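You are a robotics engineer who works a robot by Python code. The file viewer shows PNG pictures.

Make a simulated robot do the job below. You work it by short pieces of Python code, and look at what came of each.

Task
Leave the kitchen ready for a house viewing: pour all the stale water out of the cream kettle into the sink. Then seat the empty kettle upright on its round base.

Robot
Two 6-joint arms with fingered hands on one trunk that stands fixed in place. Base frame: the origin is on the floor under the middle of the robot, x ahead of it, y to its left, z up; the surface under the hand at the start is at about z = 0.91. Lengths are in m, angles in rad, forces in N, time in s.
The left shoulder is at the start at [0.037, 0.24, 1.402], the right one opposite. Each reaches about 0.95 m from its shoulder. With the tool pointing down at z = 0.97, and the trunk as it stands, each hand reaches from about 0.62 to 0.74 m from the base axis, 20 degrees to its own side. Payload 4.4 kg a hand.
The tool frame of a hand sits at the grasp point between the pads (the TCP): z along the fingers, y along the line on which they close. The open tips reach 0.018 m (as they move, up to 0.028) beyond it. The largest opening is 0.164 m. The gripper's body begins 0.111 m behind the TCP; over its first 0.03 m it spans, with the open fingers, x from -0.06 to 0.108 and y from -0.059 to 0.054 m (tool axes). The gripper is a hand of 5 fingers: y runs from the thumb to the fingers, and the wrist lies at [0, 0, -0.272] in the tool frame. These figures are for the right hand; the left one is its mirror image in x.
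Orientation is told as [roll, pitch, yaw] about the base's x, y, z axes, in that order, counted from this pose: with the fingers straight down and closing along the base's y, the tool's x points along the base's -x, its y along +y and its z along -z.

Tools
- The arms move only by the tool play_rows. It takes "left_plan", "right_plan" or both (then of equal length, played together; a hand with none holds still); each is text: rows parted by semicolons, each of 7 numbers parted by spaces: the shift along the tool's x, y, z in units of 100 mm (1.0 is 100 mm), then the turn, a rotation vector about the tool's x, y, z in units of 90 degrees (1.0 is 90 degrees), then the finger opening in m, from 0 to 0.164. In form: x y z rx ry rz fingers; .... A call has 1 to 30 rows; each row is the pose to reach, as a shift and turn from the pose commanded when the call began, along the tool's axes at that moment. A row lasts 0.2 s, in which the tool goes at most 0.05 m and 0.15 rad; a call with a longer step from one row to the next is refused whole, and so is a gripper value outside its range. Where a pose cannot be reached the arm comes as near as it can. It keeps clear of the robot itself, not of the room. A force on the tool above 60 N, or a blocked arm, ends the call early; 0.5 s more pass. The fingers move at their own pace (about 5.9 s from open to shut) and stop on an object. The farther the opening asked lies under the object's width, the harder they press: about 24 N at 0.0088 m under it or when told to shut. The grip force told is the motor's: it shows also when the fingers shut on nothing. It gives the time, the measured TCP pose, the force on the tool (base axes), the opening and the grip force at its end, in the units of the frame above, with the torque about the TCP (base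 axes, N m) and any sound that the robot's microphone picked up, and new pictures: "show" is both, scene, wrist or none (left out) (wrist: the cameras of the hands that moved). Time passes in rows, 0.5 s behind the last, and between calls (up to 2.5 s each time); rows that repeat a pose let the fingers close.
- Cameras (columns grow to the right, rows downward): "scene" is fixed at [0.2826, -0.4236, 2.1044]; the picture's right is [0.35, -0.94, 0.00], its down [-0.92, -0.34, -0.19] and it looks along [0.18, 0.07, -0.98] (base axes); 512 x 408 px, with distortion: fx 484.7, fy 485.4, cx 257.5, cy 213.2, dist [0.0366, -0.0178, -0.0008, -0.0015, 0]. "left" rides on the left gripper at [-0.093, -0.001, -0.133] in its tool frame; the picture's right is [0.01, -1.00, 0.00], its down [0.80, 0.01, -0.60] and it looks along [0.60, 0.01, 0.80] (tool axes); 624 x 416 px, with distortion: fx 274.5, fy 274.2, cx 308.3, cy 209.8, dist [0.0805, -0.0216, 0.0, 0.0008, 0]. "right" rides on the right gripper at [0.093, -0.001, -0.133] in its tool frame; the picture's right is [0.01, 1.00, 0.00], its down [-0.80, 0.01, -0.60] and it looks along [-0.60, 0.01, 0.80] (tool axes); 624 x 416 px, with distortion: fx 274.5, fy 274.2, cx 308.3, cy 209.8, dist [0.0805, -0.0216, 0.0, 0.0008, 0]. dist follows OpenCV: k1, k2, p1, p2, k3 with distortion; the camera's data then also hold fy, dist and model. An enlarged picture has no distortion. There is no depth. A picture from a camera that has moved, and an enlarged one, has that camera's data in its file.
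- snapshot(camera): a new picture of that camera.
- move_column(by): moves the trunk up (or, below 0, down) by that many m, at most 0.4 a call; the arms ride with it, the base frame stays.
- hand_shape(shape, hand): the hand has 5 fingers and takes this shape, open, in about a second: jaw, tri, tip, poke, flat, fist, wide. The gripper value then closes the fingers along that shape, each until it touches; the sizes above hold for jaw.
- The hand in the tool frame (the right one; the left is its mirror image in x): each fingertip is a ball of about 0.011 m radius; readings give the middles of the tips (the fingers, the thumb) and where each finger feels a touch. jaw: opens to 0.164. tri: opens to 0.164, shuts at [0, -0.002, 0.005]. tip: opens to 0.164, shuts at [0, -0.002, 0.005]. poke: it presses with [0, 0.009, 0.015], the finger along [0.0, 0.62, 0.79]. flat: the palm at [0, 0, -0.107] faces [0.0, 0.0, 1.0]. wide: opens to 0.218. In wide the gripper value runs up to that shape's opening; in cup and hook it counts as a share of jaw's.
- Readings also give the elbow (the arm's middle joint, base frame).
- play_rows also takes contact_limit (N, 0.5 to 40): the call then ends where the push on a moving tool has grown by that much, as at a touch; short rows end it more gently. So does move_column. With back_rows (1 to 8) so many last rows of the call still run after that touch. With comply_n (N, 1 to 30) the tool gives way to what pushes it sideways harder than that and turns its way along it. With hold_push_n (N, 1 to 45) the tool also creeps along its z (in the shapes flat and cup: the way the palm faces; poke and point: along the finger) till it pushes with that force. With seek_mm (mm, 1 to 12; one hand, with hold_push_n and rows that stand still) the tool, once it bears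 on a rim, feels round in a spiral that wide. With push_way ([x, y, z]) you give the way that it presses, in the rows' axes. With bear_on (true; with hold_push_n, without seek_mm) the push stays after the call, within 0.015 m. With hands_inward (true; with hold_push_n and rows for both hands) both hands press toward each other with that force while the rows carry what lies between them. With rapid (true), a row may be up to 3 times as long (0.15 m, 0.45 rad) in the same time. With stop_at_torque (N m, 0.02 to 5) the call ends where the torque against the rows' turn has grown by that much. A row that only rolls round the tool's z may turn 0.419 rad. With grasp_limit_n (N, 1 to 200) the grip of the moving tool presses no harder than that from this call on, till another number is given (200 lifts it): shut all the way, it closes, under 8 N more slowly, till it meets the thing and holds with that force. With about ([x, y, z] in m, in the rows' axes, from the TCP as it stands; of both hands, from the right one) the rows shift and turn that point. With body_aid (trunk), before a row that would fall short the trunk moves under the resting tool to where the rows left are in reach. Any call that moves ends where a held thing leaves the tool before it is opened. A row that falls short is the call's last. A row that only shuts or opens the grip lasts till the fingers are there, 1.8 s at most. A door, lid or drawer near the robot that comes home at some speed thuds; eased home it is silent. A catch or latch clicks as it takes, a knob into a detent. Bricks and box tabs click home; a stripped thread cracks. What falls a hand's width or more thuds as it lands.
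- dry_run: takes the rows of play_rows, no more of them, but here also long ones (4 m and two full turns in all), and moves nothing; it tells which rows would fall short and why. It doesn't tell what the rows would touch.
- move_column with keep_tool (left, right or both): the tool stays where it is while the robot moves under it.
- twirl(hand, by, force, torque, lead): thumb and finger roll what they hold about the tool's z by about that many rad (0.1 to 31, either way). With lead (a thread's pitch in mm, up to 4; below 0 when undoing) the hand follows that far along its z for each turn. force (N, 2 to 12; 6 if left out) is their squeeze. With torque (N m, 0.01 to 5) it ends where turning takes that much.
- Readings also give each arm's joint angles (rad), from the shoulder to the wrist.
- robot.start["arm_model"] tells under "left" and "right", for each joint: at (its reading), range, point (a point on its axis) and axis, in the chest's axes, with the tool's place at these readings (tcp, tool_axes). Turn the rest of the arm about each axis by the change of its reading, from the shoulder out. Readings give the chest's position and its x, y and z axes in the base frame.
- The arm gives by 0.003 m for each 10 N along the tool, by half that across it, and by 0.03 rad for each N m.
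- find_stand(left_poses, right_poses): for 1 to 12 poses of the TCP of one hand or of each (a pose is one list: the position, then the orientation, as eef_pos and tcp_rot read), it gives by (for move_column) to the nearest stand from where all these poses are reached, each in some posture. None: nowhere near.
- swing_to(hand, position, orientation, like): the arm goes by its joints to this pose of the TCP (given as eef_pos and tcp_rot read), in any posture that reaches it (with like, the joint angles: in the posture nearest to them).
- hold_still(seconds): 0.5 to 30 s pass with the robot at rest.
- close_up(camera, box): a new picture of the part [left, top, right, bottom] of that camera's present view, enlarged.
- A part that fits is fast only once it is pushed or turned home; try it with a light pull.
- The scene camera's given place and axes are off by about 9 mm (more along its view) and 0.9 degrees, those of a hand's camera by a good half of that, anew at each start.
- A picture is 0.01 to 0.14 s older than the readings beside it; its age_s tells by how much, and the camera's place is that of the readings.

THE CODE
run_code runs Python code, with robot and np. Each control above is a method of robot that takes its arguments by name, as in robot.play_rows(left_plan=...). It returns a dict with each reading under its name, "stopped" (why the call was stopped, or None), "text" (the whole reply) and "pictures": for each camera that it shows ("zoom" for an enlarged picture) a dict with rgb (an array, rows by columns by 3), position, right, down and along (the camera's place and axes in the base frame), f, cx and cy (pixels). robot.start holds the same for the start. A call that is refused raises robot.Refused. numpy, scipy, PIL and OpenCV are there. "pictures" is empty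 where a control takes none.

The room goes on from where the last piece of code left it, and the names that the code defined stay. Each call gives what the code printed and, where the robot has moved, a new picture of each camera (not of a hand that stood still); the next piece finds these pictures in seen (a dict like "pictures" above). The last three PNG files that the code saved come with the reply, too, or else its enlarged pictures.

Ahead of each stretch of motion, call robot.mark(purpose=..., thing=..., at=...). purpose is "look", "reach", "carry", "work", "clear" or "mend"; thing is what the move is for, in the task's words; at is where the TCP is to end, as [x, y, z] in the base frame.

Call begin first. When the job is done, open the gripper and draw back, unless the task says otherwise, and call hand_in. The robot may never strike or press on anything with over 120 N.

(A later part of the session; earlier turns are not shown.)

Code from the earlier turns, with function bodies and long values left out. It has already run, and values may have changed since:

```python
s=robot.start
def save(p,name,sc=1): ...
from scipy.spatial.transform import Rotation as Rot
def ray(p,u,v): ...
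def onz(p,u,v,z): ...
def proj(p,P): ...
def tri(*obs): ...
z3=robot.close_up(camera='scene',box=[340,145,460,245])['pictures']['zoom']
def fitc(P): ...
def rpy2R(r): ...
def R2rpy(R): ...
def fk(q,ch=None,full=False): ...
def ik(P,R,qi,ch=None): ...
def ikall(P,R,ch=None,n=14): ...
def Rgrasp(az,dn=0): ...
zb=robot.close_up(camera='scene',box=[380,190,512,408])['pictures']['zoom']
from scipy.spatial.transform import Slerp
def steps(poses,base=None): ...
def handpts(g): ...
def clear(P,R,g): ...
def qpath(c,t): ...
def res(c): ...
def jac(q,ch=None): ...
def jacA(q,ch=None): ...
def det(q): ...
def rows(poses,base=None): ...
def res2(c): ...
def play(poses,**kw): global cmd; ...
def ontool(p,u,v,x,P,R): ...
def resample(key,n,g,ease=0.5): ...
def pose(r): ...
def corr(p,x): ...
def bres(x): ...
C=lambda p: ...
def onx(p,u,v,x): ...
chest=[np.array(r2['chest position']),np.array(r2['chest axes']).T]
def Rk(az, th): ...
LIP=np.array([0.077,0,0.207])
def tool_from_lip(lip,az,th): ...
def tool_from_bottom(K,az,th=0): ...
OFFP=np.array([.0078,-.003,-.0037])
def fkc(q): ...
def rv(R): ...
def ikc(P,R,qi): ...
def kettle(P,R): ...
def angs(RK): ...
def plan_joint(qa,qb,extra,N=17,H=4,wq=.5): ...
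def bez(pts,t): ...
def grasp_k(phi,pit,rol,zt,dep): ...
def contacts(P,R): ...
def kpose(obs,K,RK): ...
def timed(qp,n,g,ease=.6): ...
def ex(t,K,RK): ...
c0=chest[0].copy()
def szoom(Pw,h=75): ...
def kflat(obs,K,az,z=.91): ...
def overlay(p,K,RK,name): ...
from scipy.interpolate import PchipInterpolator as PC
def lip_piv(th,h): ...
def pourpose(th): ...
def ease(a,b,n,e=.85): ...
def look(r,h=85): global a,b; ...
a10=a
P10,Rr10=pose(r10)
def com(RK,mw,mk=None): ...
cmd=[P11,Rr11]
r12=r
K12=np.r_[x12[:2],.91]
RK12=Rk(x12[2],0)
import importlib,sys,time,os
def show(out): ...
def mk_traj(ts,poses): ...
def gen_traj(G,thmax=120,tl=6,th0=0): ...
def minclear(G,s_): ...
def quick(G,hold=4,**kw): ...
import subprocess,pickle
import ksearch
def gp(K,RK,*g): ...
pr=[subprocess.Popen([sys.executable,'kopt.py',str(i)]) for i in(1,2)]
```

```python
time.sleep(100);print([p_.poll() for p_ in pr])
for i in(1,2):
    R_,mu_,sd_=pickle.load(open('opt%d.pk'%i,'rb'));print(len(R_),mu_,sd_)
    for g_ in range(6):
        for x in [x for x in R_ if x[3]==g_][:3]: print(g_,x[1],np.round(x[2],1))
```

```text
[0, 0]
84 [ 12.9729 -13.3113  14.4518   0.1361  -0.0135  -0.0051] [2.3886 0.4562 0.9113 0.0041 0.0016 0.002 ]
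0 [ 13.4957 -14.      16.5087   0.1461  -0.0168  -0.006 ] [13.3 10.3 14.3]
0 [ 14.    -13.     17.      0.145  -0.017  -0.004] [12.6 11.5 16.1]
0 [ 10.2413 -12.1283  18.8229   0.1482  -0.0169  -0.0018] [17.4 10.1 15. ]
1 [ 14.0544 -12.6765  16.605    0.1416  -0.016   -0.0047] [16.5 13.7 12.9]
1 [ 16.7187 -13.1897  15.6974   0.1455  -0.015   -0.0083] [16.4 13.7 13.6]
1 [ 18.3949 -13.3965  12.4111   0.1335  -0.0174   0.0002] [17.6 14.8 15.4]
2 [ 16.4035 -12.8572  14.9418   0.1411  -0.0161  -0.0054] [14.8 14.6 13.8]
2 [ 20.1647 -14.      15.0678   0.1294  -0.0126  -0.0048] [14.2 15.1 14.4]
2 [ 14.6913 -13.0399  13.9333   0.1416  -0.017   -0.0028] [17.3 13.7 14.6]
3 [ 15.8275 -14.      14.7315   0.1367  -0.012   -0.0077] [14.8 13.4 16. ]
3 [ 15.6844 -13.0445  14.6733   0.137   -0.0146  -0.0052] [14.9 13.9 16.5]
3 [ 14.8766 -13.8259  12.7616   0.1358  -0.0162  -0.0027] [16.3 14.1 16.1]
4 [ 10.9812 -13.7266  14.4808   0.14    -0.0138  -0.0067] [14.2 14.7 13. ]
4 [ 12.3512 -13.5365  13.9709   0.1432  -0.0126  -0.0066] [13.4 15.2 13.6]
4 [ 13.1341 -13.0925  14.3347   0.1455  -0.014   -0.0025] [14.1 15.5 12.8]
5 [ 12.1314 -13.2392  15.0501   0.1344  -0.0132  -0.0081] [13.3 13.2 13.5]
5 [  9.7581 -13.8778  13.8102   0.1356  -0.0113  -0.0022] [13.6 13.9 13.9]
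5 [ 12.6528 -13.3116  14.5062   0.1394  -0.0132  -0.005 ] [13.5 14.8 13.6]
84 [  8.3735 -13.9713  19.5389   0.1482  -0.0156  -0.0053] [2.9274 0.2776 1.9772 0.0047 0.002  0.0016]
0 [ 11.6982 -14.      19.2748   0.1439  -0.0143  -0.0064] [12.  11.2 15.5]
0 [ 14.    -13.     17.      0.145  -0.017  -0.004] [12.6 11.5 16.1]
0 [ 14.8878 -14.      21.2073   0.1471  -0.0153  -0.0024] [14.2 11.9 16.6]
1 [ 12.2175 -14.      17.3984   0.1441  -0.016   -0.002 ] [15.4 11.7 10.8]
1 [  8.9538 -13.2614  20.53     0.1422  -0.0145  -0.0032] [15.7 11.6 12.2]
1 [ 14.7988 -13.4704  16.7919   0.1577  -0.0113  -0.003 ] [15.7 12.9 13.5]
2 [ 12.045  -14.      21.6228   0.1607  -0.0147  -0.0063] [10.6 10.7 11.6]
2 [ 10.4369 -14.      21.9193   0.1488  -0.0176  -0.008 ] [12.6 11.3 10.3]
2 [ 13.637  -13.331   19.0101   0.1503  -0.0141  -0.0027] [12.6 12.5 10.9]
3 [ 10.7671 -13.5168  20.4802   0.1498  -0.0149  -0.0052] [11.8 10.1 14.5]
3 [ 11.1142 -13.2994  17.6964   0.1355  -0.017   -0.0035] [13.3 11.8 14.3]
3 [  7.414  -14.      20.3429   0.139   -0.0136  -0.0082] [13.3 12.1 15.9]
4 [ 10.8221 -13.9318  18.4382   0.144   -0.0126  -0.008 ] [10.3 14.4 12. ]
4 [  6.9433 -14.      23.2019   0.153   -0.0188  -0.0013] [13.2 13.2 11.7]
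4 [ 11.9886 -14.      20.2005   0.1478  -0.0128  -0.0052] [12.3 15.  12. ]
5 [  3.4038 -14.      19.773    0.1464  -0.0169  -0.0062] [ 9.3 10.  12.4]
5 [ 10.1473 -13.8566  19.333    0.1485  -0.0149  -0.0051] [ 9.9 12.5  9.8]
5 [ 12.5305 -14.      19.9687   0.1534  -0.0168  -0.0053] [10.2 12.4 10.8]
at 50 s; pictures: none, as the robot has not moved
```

```python
def intool(p,P,R):
    q=dict(C(p));q['position']=R.T@(q['position']-P)
    for k in('right','down','along'): q[k]=R.T@q[k]
    return q
Ps,Rs=pose(s)
print(tri((intool(z3,Ps,Rs),188/1.5,405/1.5),(intool(a10,P10,Rr10),240/2,766/2)))
for zt_ in(-.1,-.13,-.16,-.2,-.25):
    o_,d_=ray(intool(z3,Ps,Rs),210/1.5,412/1.5);print(o_+d_*(zt_-o_[2])/d_[2])
G=(11,-14,19,.146,-.0155,-.005)
for s_ in(.02,.026,.032,.038):
    print(s_,[ksearch.clr(*ksearch.grasp_k(*G[:4],dp,G[5]),s_).round(4) for dp in(-.0155,-.005,.005,.02)])
Pg4,Rg4=gp(K12,RK12,*G);qg4,e=ikc(Pg4,Rg4,[-.4,.9,0,1.2,0,1.3,2.7]);print(Pg4,qg4,e,np.array(fk(qg4,full=True)[2])[3:]+OFFP)
lf=robot.snapshot(camera='left')['pictures']['left'];uv=proj(lf,pose(r12)[0]-.15*pose(r12)[1][:,2])[0];print(uv)
zl=robot.close_up(camera='left',box=[520,310,624,416])['pictures']['zoom'];save(zl,'a.png',1.5)
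zz=robot.close_up(camera='scene',box=[120,260,310,408])['pictures']['zoom'];save(zz,'b.png',2)
print('fryer handle',tri((C(zb),572/2,790/2),(C(seen['right']),600,130)))
```

```text
(array([-0.0799, -0.0157, -0.0999]), [0.018363925103261226, 0.01836392510326127])
[-0.0939 -0.0097 -0.1   ]
[-0.086  -0.0045 -0.13  ]
[-0.078   0.0006 -0.16  ]
[-0.0674  0.0074 -0.2   ]
[-0.0542  0.0159 -0.25  ]
0.02 [array([ 0.0125,  0.012 ,  0.0081,  0.0037, -0.0028]), array([ 0.0144,  0.0075,  0.0025, -0.0014, -0.0076]), array([ 0.0166,  0.0062, -0.002 , -0.0066, -0.0077]), array([ 0.0225,  0.0101, -0.0013, -0.0122,  0.0006])]
0.026 [array([0.0182, 0.0171, 0.01  , 0.0025, 0.0018]), array([ 0.02  ,  0.0131,  0.0076,  0.0032, -0.0022]), array([ 0.0218,  0.0119,  0.0035, -0.0017, -0.002 ]), array([ 0.027 ,  0.015 ,  0.0039, -0.0066,  0.0049])]
0.032 [array([0.0239, 0.0198, 0.0097, 0.0016, 0.0064]), array([0.0256, 0.0187, 0.0127, 0.0079, 0.0033]), array([0.0272, 0.0176, 0.0092, 0.0033, 0.0036]), array([ 0.0317,  0.0201,  0.0092, -0.0009,  0.0097])]
0.038 [array([0.0297, 0.02  , 0.0097, 0.001 , 0.0113]), array([0.0313, 0.0244, 0.018 , 0.0111, 0.0089]), array([0.0327, 0.0232, 0.0148, 0.0084, 0.0093]), array([0.0366, 0.0253, 0.0147, 0.0047, 0.0146])]
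[ 0.3692 -0.523   1.0582] [-0.4286  0.9012  0.      1.2218  0.0573  1.2834  2.7236] 4.70446337764331e-10 [[-0.0773 -0.5165  1.1859]
 [-0.0198 -0.5766  1.1156]
 [ 0.144  -0.6601  0.9913]
 [ 0.1896 -0.6324  1.0048]]
[726.5277 418.4157]
fryer handle (array([ 0.2121, -0.7808,  1.0775]), [0.006832234284633514, 0.00683223428463352])
at 50 s; pictures: a.png, b.png
```

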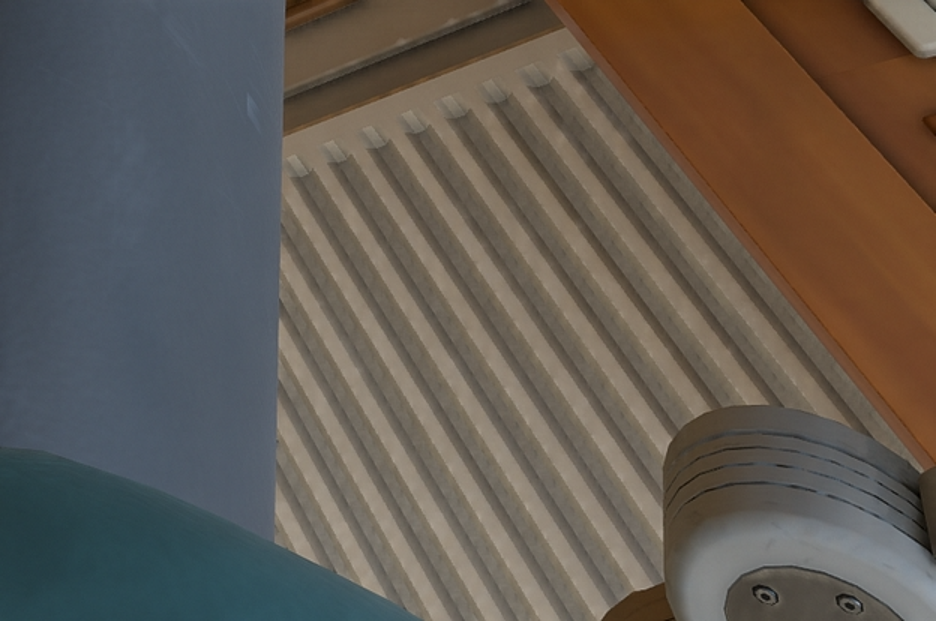

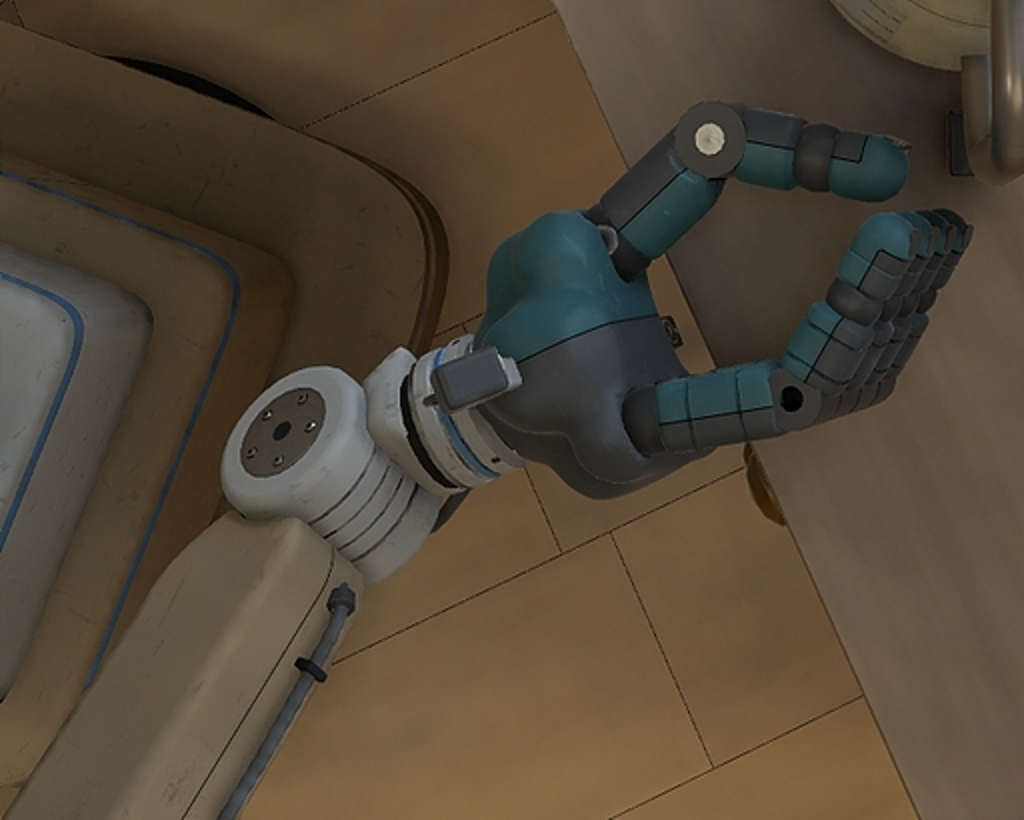

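```python
def relk(P,R,K,RK): return RK.T@(P-K),RK.T@R
zh_=Rg4[:,2]*[1,1,0];zh_/=np.linalg.norm(zh_)
Ppre4=Pg4-.04*zh_+[0,0,.004]
sl=Slerp([0,1],Rot.from_matrix([cmd[1],Rg4]));app=[]
for t in ease(0,1,20,.6):
    tr_=min(t/.8,1);P=bez([cmd[0],[.295,-.515,1.065],Pg4-.085*zh_+[0,0,.01],Pg4-.06*zh_+[0,0,.006],Pg4-.012*zh_],t)
    R=sl(1-(1-tr_)**1.3).as_matrix();app.append((P,R,.05))
for i,(P,R,g) in enumerate(app):
    s_=min(.015+.014*max(.2*i-.2,0),.036);cam=P+R@[-.108,0,-.133]
    print(i,P,ksearch.clr(*relk(P,R,K12,RK12),s_).min().round(4),'block z %.3f over %.3f'%(cam[2],cam[0]-cam[1]-.675),'wrist z %.3f'%(P-.272*R[:,2])[2])
print(steps(app).max(0),robot.dry_run(right_plan=rows(app+[(Pg4,Rg4,.05)]))['text'].split('\n')[0])
o=ksearch.run(G,True,2)[1];show(o[::4]);oa=o[14];Rtk=oa['R'].T@oa['RK'];Ptk=oa['R'].T@(oa['K']-oa['P'])
DZ=.08;chest[0]=c0+[0,0,DZ]
azf=PC([50,80,100,118,125],[-8,-16,-24,-30,-32])
lipf=PC([50,70,85,100,110,118,125],np.array([[.70,-.385,1.11],[.69,-.375,1.045],[.675,-.368,.99],[.655,-.36,.958],[.64,-.355,.95],[.625,-.35,.948],[.612,-.345,.948]]))
def pourpose(th): return tool_from_lip(lipf(th),float(azf(th)),th)
q=np.array([.2,.6,0,2.2,.3,-1.3,2.4]);QP={}
for th in(50,60,70,80,90,100,110,118,125):
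    P,R=pourpose(th);q,e=ikc(P,R,q);QP[th]=q;print(th,P,q.round(2),round(e,4),det(q).round(4))
Kl,RKl=kettle(Pg4+[0,0,DZ],Rg4);al=angs(RKl);print(Kl,al)
def ex(t,K,RK):
    a=np.radians(angs(RK));low=K[2]-.077*np.hypot(RK[2,0],RK[2,1])
    return [(a[2]-np.radians(al[2])*(1-t))*3,(a[1]-np.radians(al[1]+(50-al[1])*t**2.5))*2,max(.945+.015*min(t*4,1)-low,0)*40]
qp=plan_joint(qg4,QP[50],ex,H=5)
for t in np.linspace(0,1,13)[1:]:
    q=qp(t);P,R=fkc(q);K,RK=kettle(P,R);print(q.round(2),K,angs(RK).round(1),K+RK@LIP)
cc=timed(qp,18,0.,0)+[(*pourpose(th),0.) for th in(60,70,80,90,100,110,118)]
for dy in(-.03,-.015,0,.015,.03):
    t_=[(P-[0,0,DZ],Rot.from_euler('z',dy).as_matrix()@R,g) for P,R,g in cc]
    print(dy,robot.dry_run(right_plan=rows([app[6],app[10],app[14],(Pg4,Rg4,.05)]+t_))['text'].split('\n')[0][:200])
chest[0]=c0
```

```text
0 [ 0.3134 -0.4928  1.0285] 0.0189 block z 0.886 over -0.002 wrist z 0.948
1 [ 0.3117 -0.4953  1.0319] 0.0183 block z 0.891 over -0.002 wrist z 0.954
2 [ 0.3098 -0.4986  1.0358] 0.0193 block z 0.896 over -0.002 wrist z 0.962
3 [ 0.3078 -0.5029  1.0402] 0.0208 block z 0.902 over -0.001 wrist z 0.970
4 [ 0.3057 -0.5085  1.045 ] 0.0226 block z 0.908 over 0.002 wrist z 0.979
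5 [ 0.3039 -0.5152  1.05  ] 0.0244 block z 0.915 over 0.008 wrist z 0.989
6 [ 0.3027 -0.5229  1.0546] 0.0263 block z 0.921 over 0.018 wrist z 0.997
7 [ 0.3025 -0.5308  1.0584] 0.0276 block z 0.926 over 0.030 wrist z 1.003
8 [ 0.3038 -0.538   1.0613] 0.028 block z 0.930 over 0.045 wrist z 1.007
9 [ 0.3066 -0.5437  1.0631] 0.0258 block z 0.933 over 0.062 wrist z 1.008
10 [ 0.3109 -0.5472  1.0638] 0.0212 block z 0.933 over 0.079 wrist z 1.007
11 [ 0.3166 -0.5484  1.0638] 0.0152 block z 0.933 over 0.094 wrist z 1.004
12 [ 0.323  -0.5476  1.0633] 0.009 block z 0.932 over 0.107 wrist z 1.000
13 [ 0.3298 -0.5453  1.0624] 0.004 block z 0.931 over 0.116 wrist z 0.997
14 [ 0.3365 -0.5422  1.0615] 0.0025 block z 0.930 over 0.120 wrist z 0.996
15 [ 0.3425 -0.539   1.0606] 0.0028 block z 0.929 over 0.123 wrist z 0.995
16 [ 0.3477 -0.536   1.0598] 0.0044 block z 0.929 over 0.125 wrist z 0.994
17 [ 0.352  -0.5334  1.0592] 0.0066 block z 0.928 over 0.127 wrist z 0.993
18 [ 0.3557 -0.5312  1.0587] 0.0069 block z 0.927 over 0.129 wrist z 0.993
19 [ 0.359  -0.5292  1.0582] 0.0069 block z 0.927 over 0.130 wrist z 0.992
[0.009  0.1526] every row is in reach
 0.0 tilt   0.0 side   0.0 | phi  15.1 u_z  14.0 u_y -18.4 bar [-19.   2. -20.] s 23.9 F 0 mw 0.80 
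 2.0 tilt   9.7 side  -0.8 | phi  15.1 u_z  23.7 u_y -17.0 bar [-16.   8. -29.] s 9.7 F 21 mw 0.80 1t 2t 2v 3v 4B 4v Tv
 4.0 tilt  11.5 side  -3.5 | phi  18.3 u_z  25.4 u_y -18.7 bar [-16.   7. -31.] s 7.8 F 23 mw 0.80 1t 2t 2v 3v 4B 4v Tv
 6.0 tilt  37.2 side  -4.2 | phi  20.1 u_z  26.1 u_y -19.6 bar [-15.   7. -31.] s 7.0 F 26 mw 0.80 1t 2t 2v 3v 4B 4v Tv
 8.0 tilt 102.6 side   0.0 | phi  19.5 u_z  23.7 u_y -19.8 bar [-16.   7. -30.] s 7.0 F 25 mw 0.60 1t 2t 2v 3v 4B 4l 4v Tv
10.0 tilt 126.8 side   1.7 | phi  18.5 u_z  21.5 u_y -20.0 bar [-16.   6. -31.] s 6.2 F 22 mw 0.10 1t 2t 3v 4B 4v Tv
12.0 tilt 124.9 side   1.8 | phi  17.3 u_z  19.5 u_y -20.5 bar [-17.   5. -32.] s 6.0 F 22 mw 0.00 1t 4B 4v Tv
14.0 tilt  82.6 side  -0.8 | phi  16.9 u_z  18.3 u_y -20.5 bar [-18.   5. -32.] s 6.0 F 21 mw 0.00 1t 2t 4B 4v Tv
16.0 tilt   7.0 side  -3.3 | phi  17.0 u_z  19.7 u_y -20.1 bar [-18.   6. -32.] s 6.0 F 21 mw 0.00 1t 2t 4B 4v Tv
18.0 tilt   7.2 side  -3.8 | phi  17.9 u_z  20.8 u_y -20.2 bar [-17.   6. -32.] s 6.0 F 22 mw 0.00 1t 2t 4B 4v Tv
20.0 tilt   8.3 side  -4.5 | phi  18.9 u_z  21.7 u_y -20.6 bar [-17.   6. -33.] s 6.0 F 20 mw 0.00 1t 2t 4B 4v Tv
50 [ 0.5468 -0.3589  1.213 ] [-0.13  0.79  0.    2.29  0.33 -0.91  2.65] 0.0 -0.0119
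60 [ 0.564  -0.3516  1.2071] [ 0.05  0.74  0.    2.25  0.45 -1.2   2.61] 0.0 -0.0159
70 [ 0.5831 -0.3459  1.195 ] [ 0.22  0.66  0.    2.14  0.49 -1.46  2.58] 0.0 -0.0216
80 [ 0.6021 -0.3432  1.1733] [ 0.36  0.58  0.    1.98  0.51 -1.62  2.57] 0.0 -0.0292
90 [ 0.6208 -0.3432  1.1558] [ 0.49  0.54  0.    1.78  0.52 -1.74  2.59] 0.0 -0.0376
100 [ 0.6377 -0.3474  1.1432] [ 0.63  0.53  0.    1.53  0.56 -1.81  2.61] 0.0 -0.0453
110 [ 0.6523 -0.3563  1.1361] [ 0.77  0.53  0.    1.24  0.61 -1.84  2.6 ] 0.0 -0.0494
118 [ 0.6596 -0.3648  1.1306] [ 0.89  0.54  0.    0.96  0.64 -1.84  2.56] 0.0 -0.0461
125 [ 0.6647 -0.3726  1.1247] [ 1.05  0.55  0.    0.59  0.64 -1.79  2.48] 0.0 -0.0304
[ 0.4433 -0.5161  0.9689] [19.3154 10.5001 -5.0085]
[-0.44  0.89  0.    1.32  0.08  1.17  2.69] [ 0.4604 -0.5023  0.9741] [17.4 10.6 -4.6] [ 0.564  -0.4523  1.1627]
[-0.45  0.88  0.    1.41  0.1   1.06  2.67] [ 0.4765 -0.4885  0.9789] [15.5 11.  -4.2] [ 0.5834 -0.4433  1.1668]
[-0.45  0.86  0.    1.5   0.12  0.94  2.64] [ 0.4917 -0.4753  0.9832] [13.5 11.8 -3.7] [ 0.6029 -0.4347  1.1697]
[-0.46  0.85  0.    1.59  0.13  0.82  2.62] [ 0.5048 -0.4622  0.9872] [11.6 13.1 -3.3] [ 0.6218 -0.426   1.171 ]
[-0.46  0.84  0.    1.68  0.15  0.68  2.59] [ 0.5153 -0.4489  0.9909] [ 9.6 15.1 -3. ] [ 0.6398 -0.417   1.1705]
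[-0.45  0.83  0.    1.77  0.17  0.52  2.58] [ 0.5238 -0.4357  0.9939] [ 7.7 17.7 -2.5] [ 0.6574 -0.4084  1.1676]
[-0.44  0.82  0.    1.86  0.18  0.36  2.58] [ 0.5301 -0.4228  0.9964] [ 5.9 20.9 -2. ] [ 0.6744 -0.4005  1.1621]
[-0.41  0.82  0.    1.95  0.18  0.17  2.58] [ 0.5325 -0.4098  0.9995] [ 3.9 25.  -1.6] [ 0.6889 -0.3932  1.1545]
[-0.38  0.81  0.    2.05  0.19 -0.05  2.6 ] [ 0.5294 -0.3967  1.0045] [ 1.5 30.  -1.3] [ 0.6993 -0.3875  1.1453]
[-0.33  0.81  0.    2.15  0.22 -0.31  2.61] [ 0.5218 -0.3841  1.0119] [-1.4 35.8 -0.9] [ 0.7054 -0.3855  1.1346]
[-0.24  0.8   0.    2.23  0.27 -0.6   2.63] [ 0.511  -0.3712  1.022 ] [-4.7 42.6 -0.3] [ 0.7072 -0.3864  1.1223]
[-0.13  0.79  0.    2.29  0.33 -0.91  2.65] [ 0.494  -0.356   1.0359] [-8. 50. -0.] [ 0.7   -0.385  1.11 ]
-0.03 every row is in reach
-0.015 every row is in reach
0 every row is in reach
0.015 every row is in reach
0.03 right hand would fall short: row 16, 17 (row 16: joint 6 at its end (1 is at the shoulder); short by 0.011 m and 0.052 rad; another posture of the arm reaches the last pose; with body_aid the robot lo
at 50 s; pictures: scene
```

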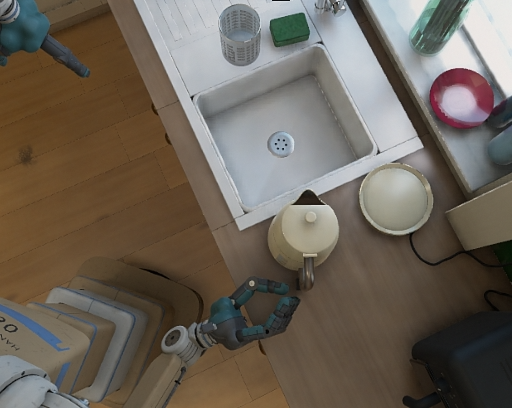

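```python
app=[]
for t in ease(0,1,22,.6):
    tr_=np.clip((t-.03)/.8,0,1);tr_=tr_-.4*np.sin(2*np.pi*tr_)/(2*np.pi)
    P=bez([cmd[0],[.30,-.478,1.09],Pg4-.085*zh_+[0,0,.016],Pg4-.06*zh_+[0,0,.008],Pg4-.014*zh_],t)
    app.append((P,sl(tr_).as_matrix(),.056))
for i,(P,R,g) in enumerate(app):
    s_=min(.015+.014*max(.2*i-.2,0),.039);cam=P+R@[-.108,0,-.133]
    if i%2==0: print(i,P,ksearch.clr(*relk(P,R,K12,RK12),s_).min().round(4),'block z %.3f over %.3f'%(cam[2],cam[0]-cam[1]-.675))
d=robot.dry_run(right_plan=rows(app))['text'].split('\n')[0];print(steps(app).max(0),d)
if 'every row' in d and steps(app).max(0)[1]<.15:
    robot.mark(purpose='mend',thing='cream kettle',at=[float(x) for x in Pg4])
    r=play(app)
    a=szoom([.40,-.51,1.03],80);overlay(a,K12,RK12,'a.png')
    b=robot.close_up(camera='right',box=[130,0,480,380])['pictures']['zoom'];overlay(b,K12,RK12,'b.png')
```

```text
0 [ 0.3139 -0.49    1.03  ] 0.0197 block z 0.887 over -0.003
2 [ 0.3114 -0.4898  1.04  ] 0.022 block z 0.898 over -0.007
4 [ 0.3084 -0.493   1.052 ] 0.0258 block z 0.911 over -0.008
6 [ 0.3054 -0.5024  1.0634] 0.0282 block z 0.925 over -0.004
8 [ 0.3045 -0.5182  1.0706] 0.0288 block z 0.936 over 0.013
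10 [ 0.3077 -0.5345  1.0721] 0.0261 block z 0.941 over 0.046
12 [ 0.3157 -0.5442  1.0695] 0.0176 block z 0.939 over 0.082
14 [ 0.3269 -0.5452  1.0657] 0.0089 block z 0.935 over 0.108
16 [ 0.3384 -0.541   1.0625] 0.0051 block z 0.931 over 0.121
18 [ 0.3476 -0.536   1.0602] 0.0071 block z 0.929 over 0.125
20 [ 0.3544 -0.532   1.0588] 0.0099 block z 0.928 over 0.128
[0.0089 0.1861] every row is in reach
at 50 s; pictures: scene
```

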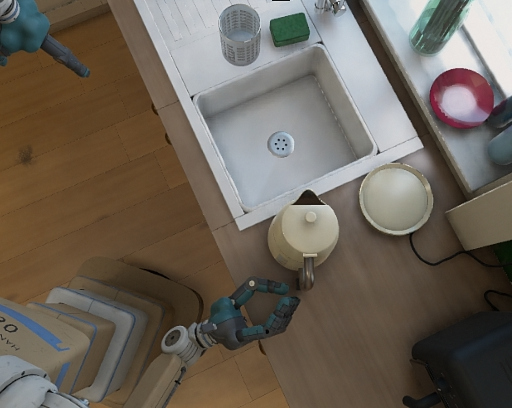

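```python
app=[]
for t in ease(0,1,22,.4):
    tr_=np.clip((t-.03)/.8,0,1);tr_=tr_-.2*np.sin(2*np.pi*tr_)/(2*np.pi)
    P=bez([cmd[0],[.298,-.474,1.095],Pg4-.085*zh_+[0,0,.016],Pg4-.06*zh_+[0,0,.008],Pg4-.014*zh_],t)
    app.append((P,sl(tr_).as_matrix(),.056))
print(min(ksearch.clr(*relk(P,R,K12,RK12),min(.015+.014*max(.2*i-.2,0),.039)).min() for i,(P,R,g) in enumerate(app)))
d=robot.dry_run(right_plan=rows(app))['text'].split('\n')[0];print(steps(app).max(0),d)
if 'every row' in d and steps(app).max(0)[1]<.15:
    robot.mark(purpose='mend',thing='cream kettle',at=[float(x) for x in Pg4])
    r=play(app)
    a=szoom([.40,-.51,1.03],80);overlay(a,K12,RK12,'a.png')
    b=robot.close_up(camera='right',box=[130,0,480,380])['pictures']['zoom'];overlay(b,K12,RK12,'b.png')
```

```text
0.005025442569137617
[0.0079 0.1404] every row is in reach
time_s: 55.6
right_eef_pos: [0.3562, -0.5334, 1.0569]
right_tcp_rot: [-2.226, 1.161, 1.498]
right_ft_force: [0.1, 0.0, 0.8]
right_wrist_torque: [0.0, -0.03, 0.01]
right_finger_gap: 0.0551
right_grip_force: 0.0
right_shape: jaw
right_fingertips: [[0.0429, 0.04, 0.0068], [0.0143, 0.0399, 0.0074], [-0.0139, 0.0401, 0.0072], [-0.0436, 0.0395, 0.007], [-0.0006, -0.0426, 0.0029]]
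right_joint angles: [-0.445, 0.911, 0.0, 1.199, 0.073, 1.321, 2.717]
right_elbow: [-0.088, -0.5192, 1.1941]
right joints allow a turn about the tool's z of: [0.175, -5.585]
trunk travel left (down, up): [-0.646, 0.096]
chest position: [0.0064, -0.0029, 1.3935]
chest axes: [[1.0, 0.0, -0.0066], [0.0, 1.0, 0.0026], [0.0066, -0.0026, 1.0]]
stops so far: 1, the hardest at 64 N
stopped None cmd [ 0.3573 -0.5303  1.0582] rot err [ 0.0005 -0.0007 -0.0047]
at 56 s; pictures: scene, right, a.png, b.png
```

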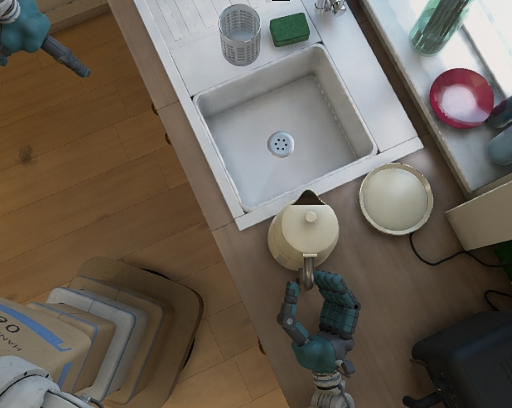

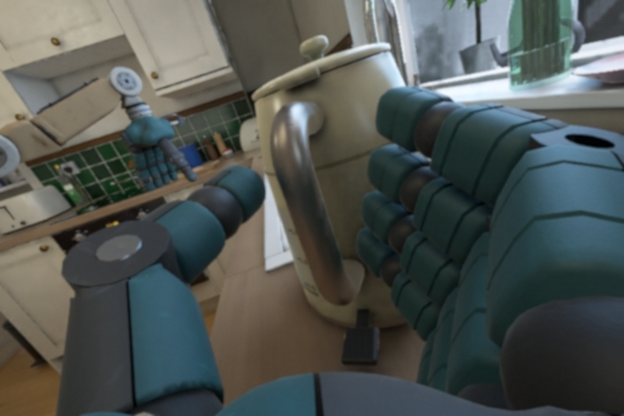

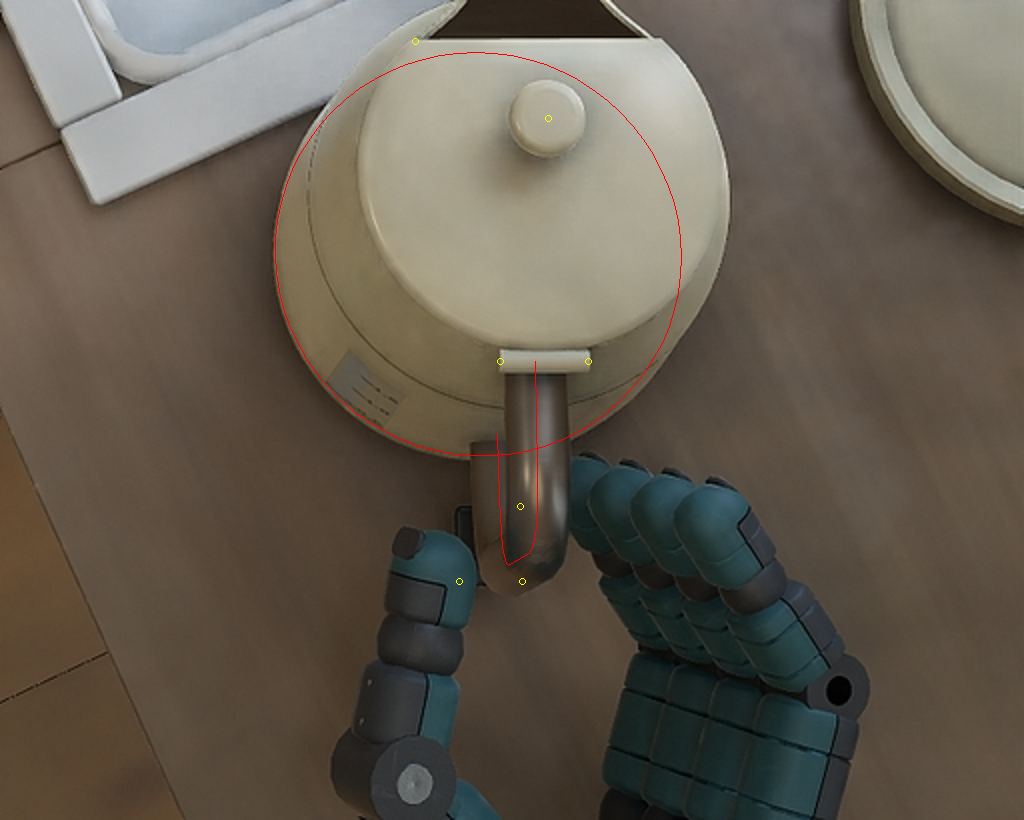

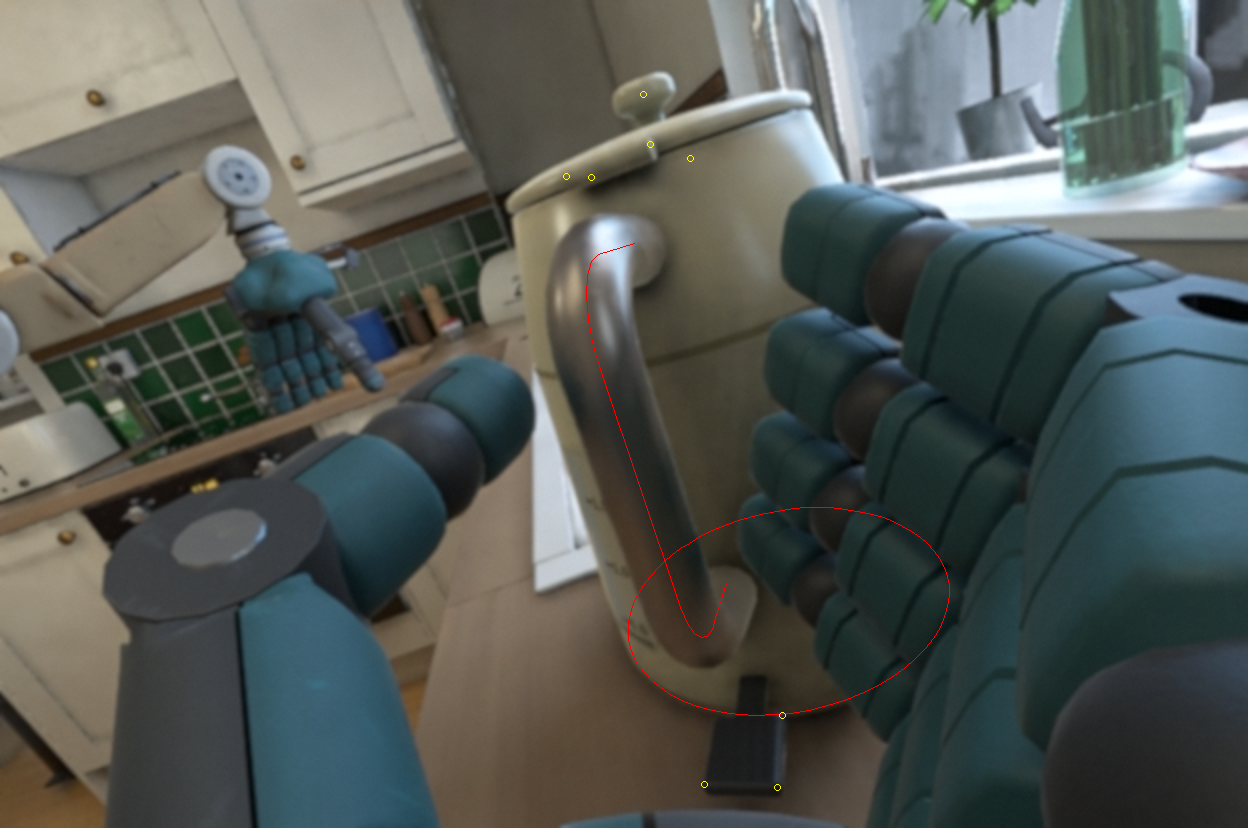

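```python
cmd=[pose(r)[0],cmd[1]];Pf=Pg4-.001*zh_
robot.mark(purpose='reach',thing='cream kettle',at=[float(x) for x in Pf])
p=resample([(cmd[0],cmd[1]),(Pf,Rg4)],4,.04,.6)
r=play(p+[(Pf,Rg4,0.)]*3)
a=szoom([.42,-.50,1.03],80);overlay(a,K12,RK12,'a.png')
b=robot.close_up(camera='right',box=[130,0,480,380])['pictures']['zoom'];overlay(b,K12,RK12,'b.png')
```

```text
time_s: 60.2
right_eef_pos: [0.3719, -0.5223, 1.059]
right_tcp_rot: [-2.253, 1.162, 1.472]
right_ft_force: [5.9, 0.2, 1.2]
right_mean force: [4.05, 0.88, 0.78]
right_wrist_torque: [-0.1, -0.29, -0.08]
right_finger_gap: 0.0079
right_grip_force: 23.7
right_shape: jaw
right_fingertips: [[0.0426, 0.0049, 0.0048], [0.0132, 0.0052, 0.0056], [-0.0143, 0.0052, 0.0046], [-0.0433, 0.0049, 0.0041], [-0.0003, -0.017, -0.0007]]
right_touch: [[0.0384, -0.0023, 0.0068], -, [-0.0153, 0.0124, -0.0221], [-0.0442, 0.0197, -0.0289], [0.0046, -0.0131, -0.013]]
right_joint angles: [-0.428, 0.897, 0.0, 1.23, 0.065, 1.281, 2.709]
right_elbow: [-0.0828, -0.5137, 1.189]
right joints allow a turn about the tool's z of: [0.175, -5.585]
trunk travel left (down, up): [-0.646, 0.096]
chest position: [0.0078, -0.0036, 1.3927]
chest axes: [[1.0, 0.0001, -0.0074], [0.0, 1.0, 0.0024], [0.0074, -0.0024, 1.0]]
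stops so far: 1, the hardest at 64 N
stopped None cmd [ 0.3684 -0.5235  1.0582] rot err [-0.0014 -0.0113 -0.0059]
at 60 s; pictures: scene, right, a.png, b.png
```

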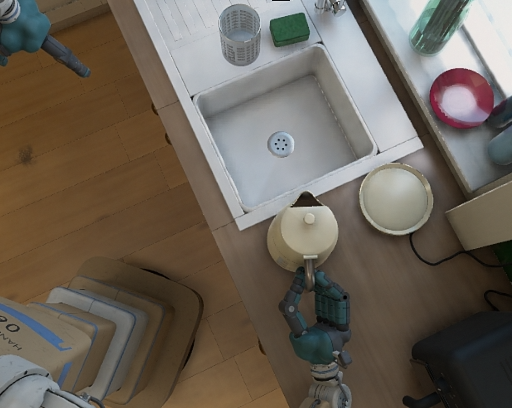

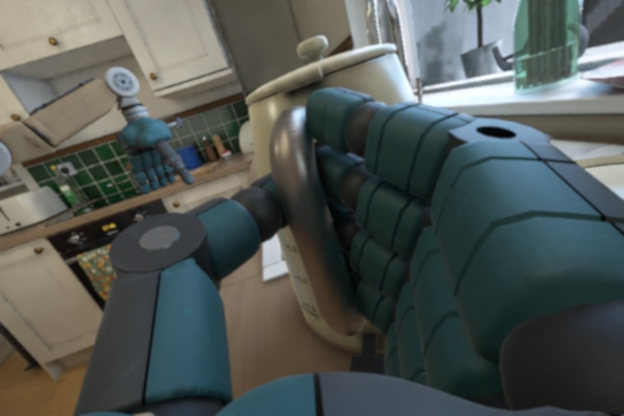

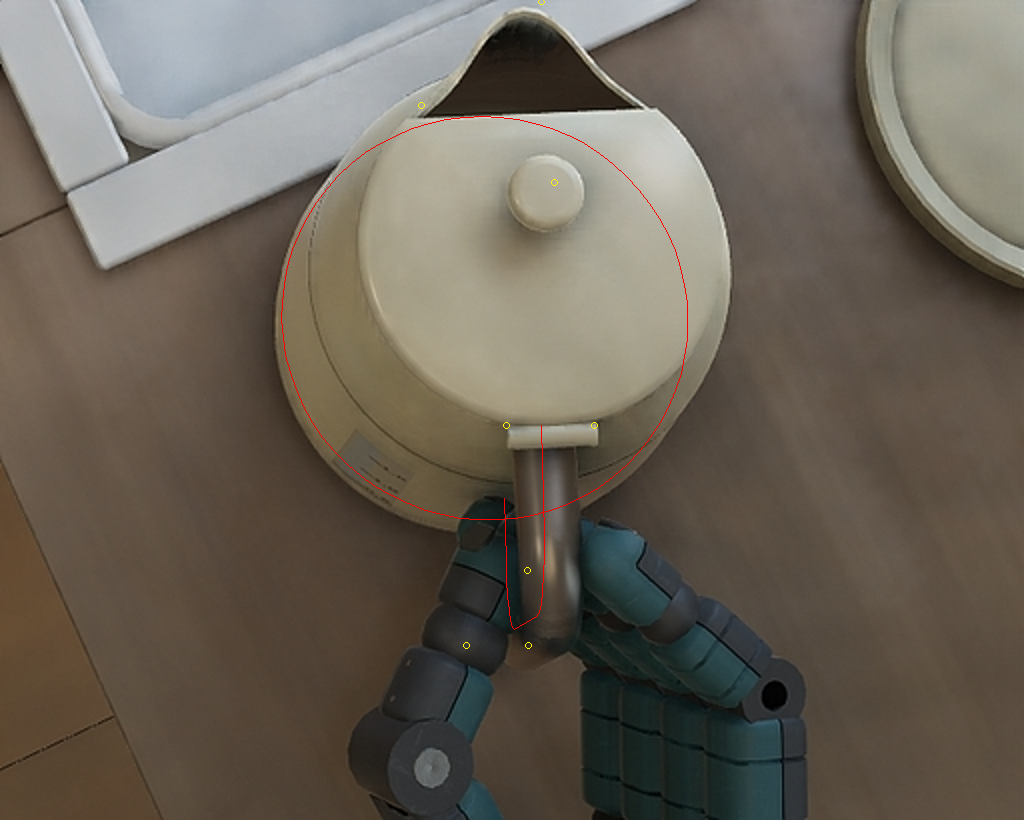

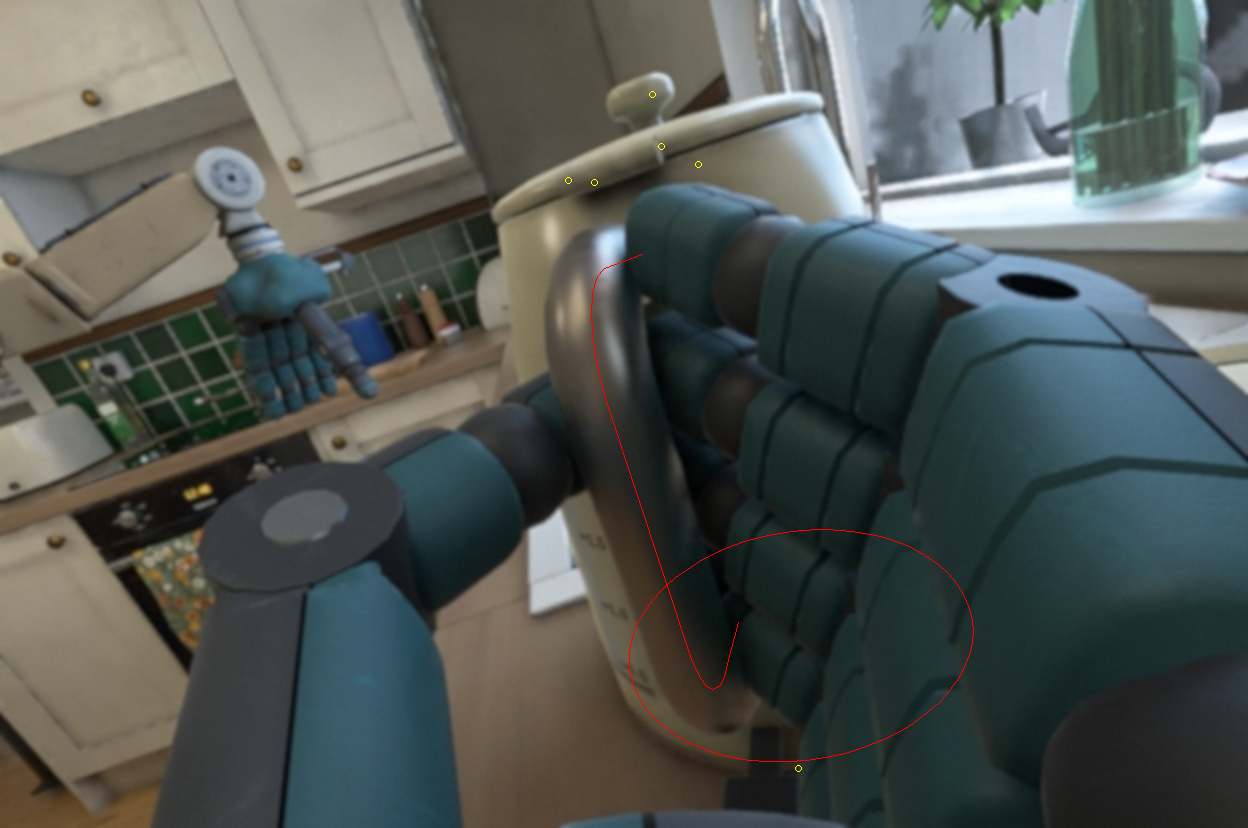

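```python
r13=r;a13=a;b13=b
robot.mark(purpose='carry',thing='cream kettle',at=[float(x) for x in cmd[0]+[0,0,DZ]])
r=robot.move_column(by=DZ);print('\n'.join(l for l in r['text'].split('\n') if not l.startswith('left')))
look(r,80)
b=robot.close_up(camera='right',box=[130,0,480,380])['pictures']['zoom'];overlay(b,*kettle(*pose(r)),'b.png')
```

```text
time_s: 61.8
right_eef_pos: [0.3703, -0.5229, 1.1362]
right_tcp_rot: [-2.154, 1.163, 1.566]
right_ft_force: [-0.4, -0.4, -14.3]
right_wrist_torque: [-0.1, 1.11, 0.03]
right_finger_gap: 0.0048
right_grip_force: 23.8
right_shape: jaw
right_fingertips: [[0.0425, 0.003, 0.0034], [0.014, 0.0026, 0.0042], [-0.0144, 0.0028, 0.0046], [-0.0437, 0.0031, 0.0035], [-0.0002, -0.0165, 0.0016]]
right_touch: [[0.0347, -0.004, 0.0042], [0.02, 0.0006, 0.0125], -, [-0.0489, 0.0068, 0.0136], [0.0069, -0.014, -0.0102]]
right_joint angles: [-0.454, 0.915, 0.0, 1.26, 0.061, 1.246, 2.728]
right_elbow: [-0.087, -0.5163, 1.2754]
trunk travel left (down, up): [-0.726, 0.016]
chest position: [0.0079, -0.0051, 1.4719]
chest axes: [[1.0, 0.0, -0.0056], [0.0, 1.0, 0.0039], [0.0056, -0.0039, 1.0]]
stops so far: 1, the hardest at 64 N
rigid kettle [ 0.4396 -0.5162  0.965 ] [19.2594 12.0209 -4.492 ] lip [ 0.5459 -0.4619  1.1508]
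at 62 s; pictures: scene, right, left, a.png, b.png
```

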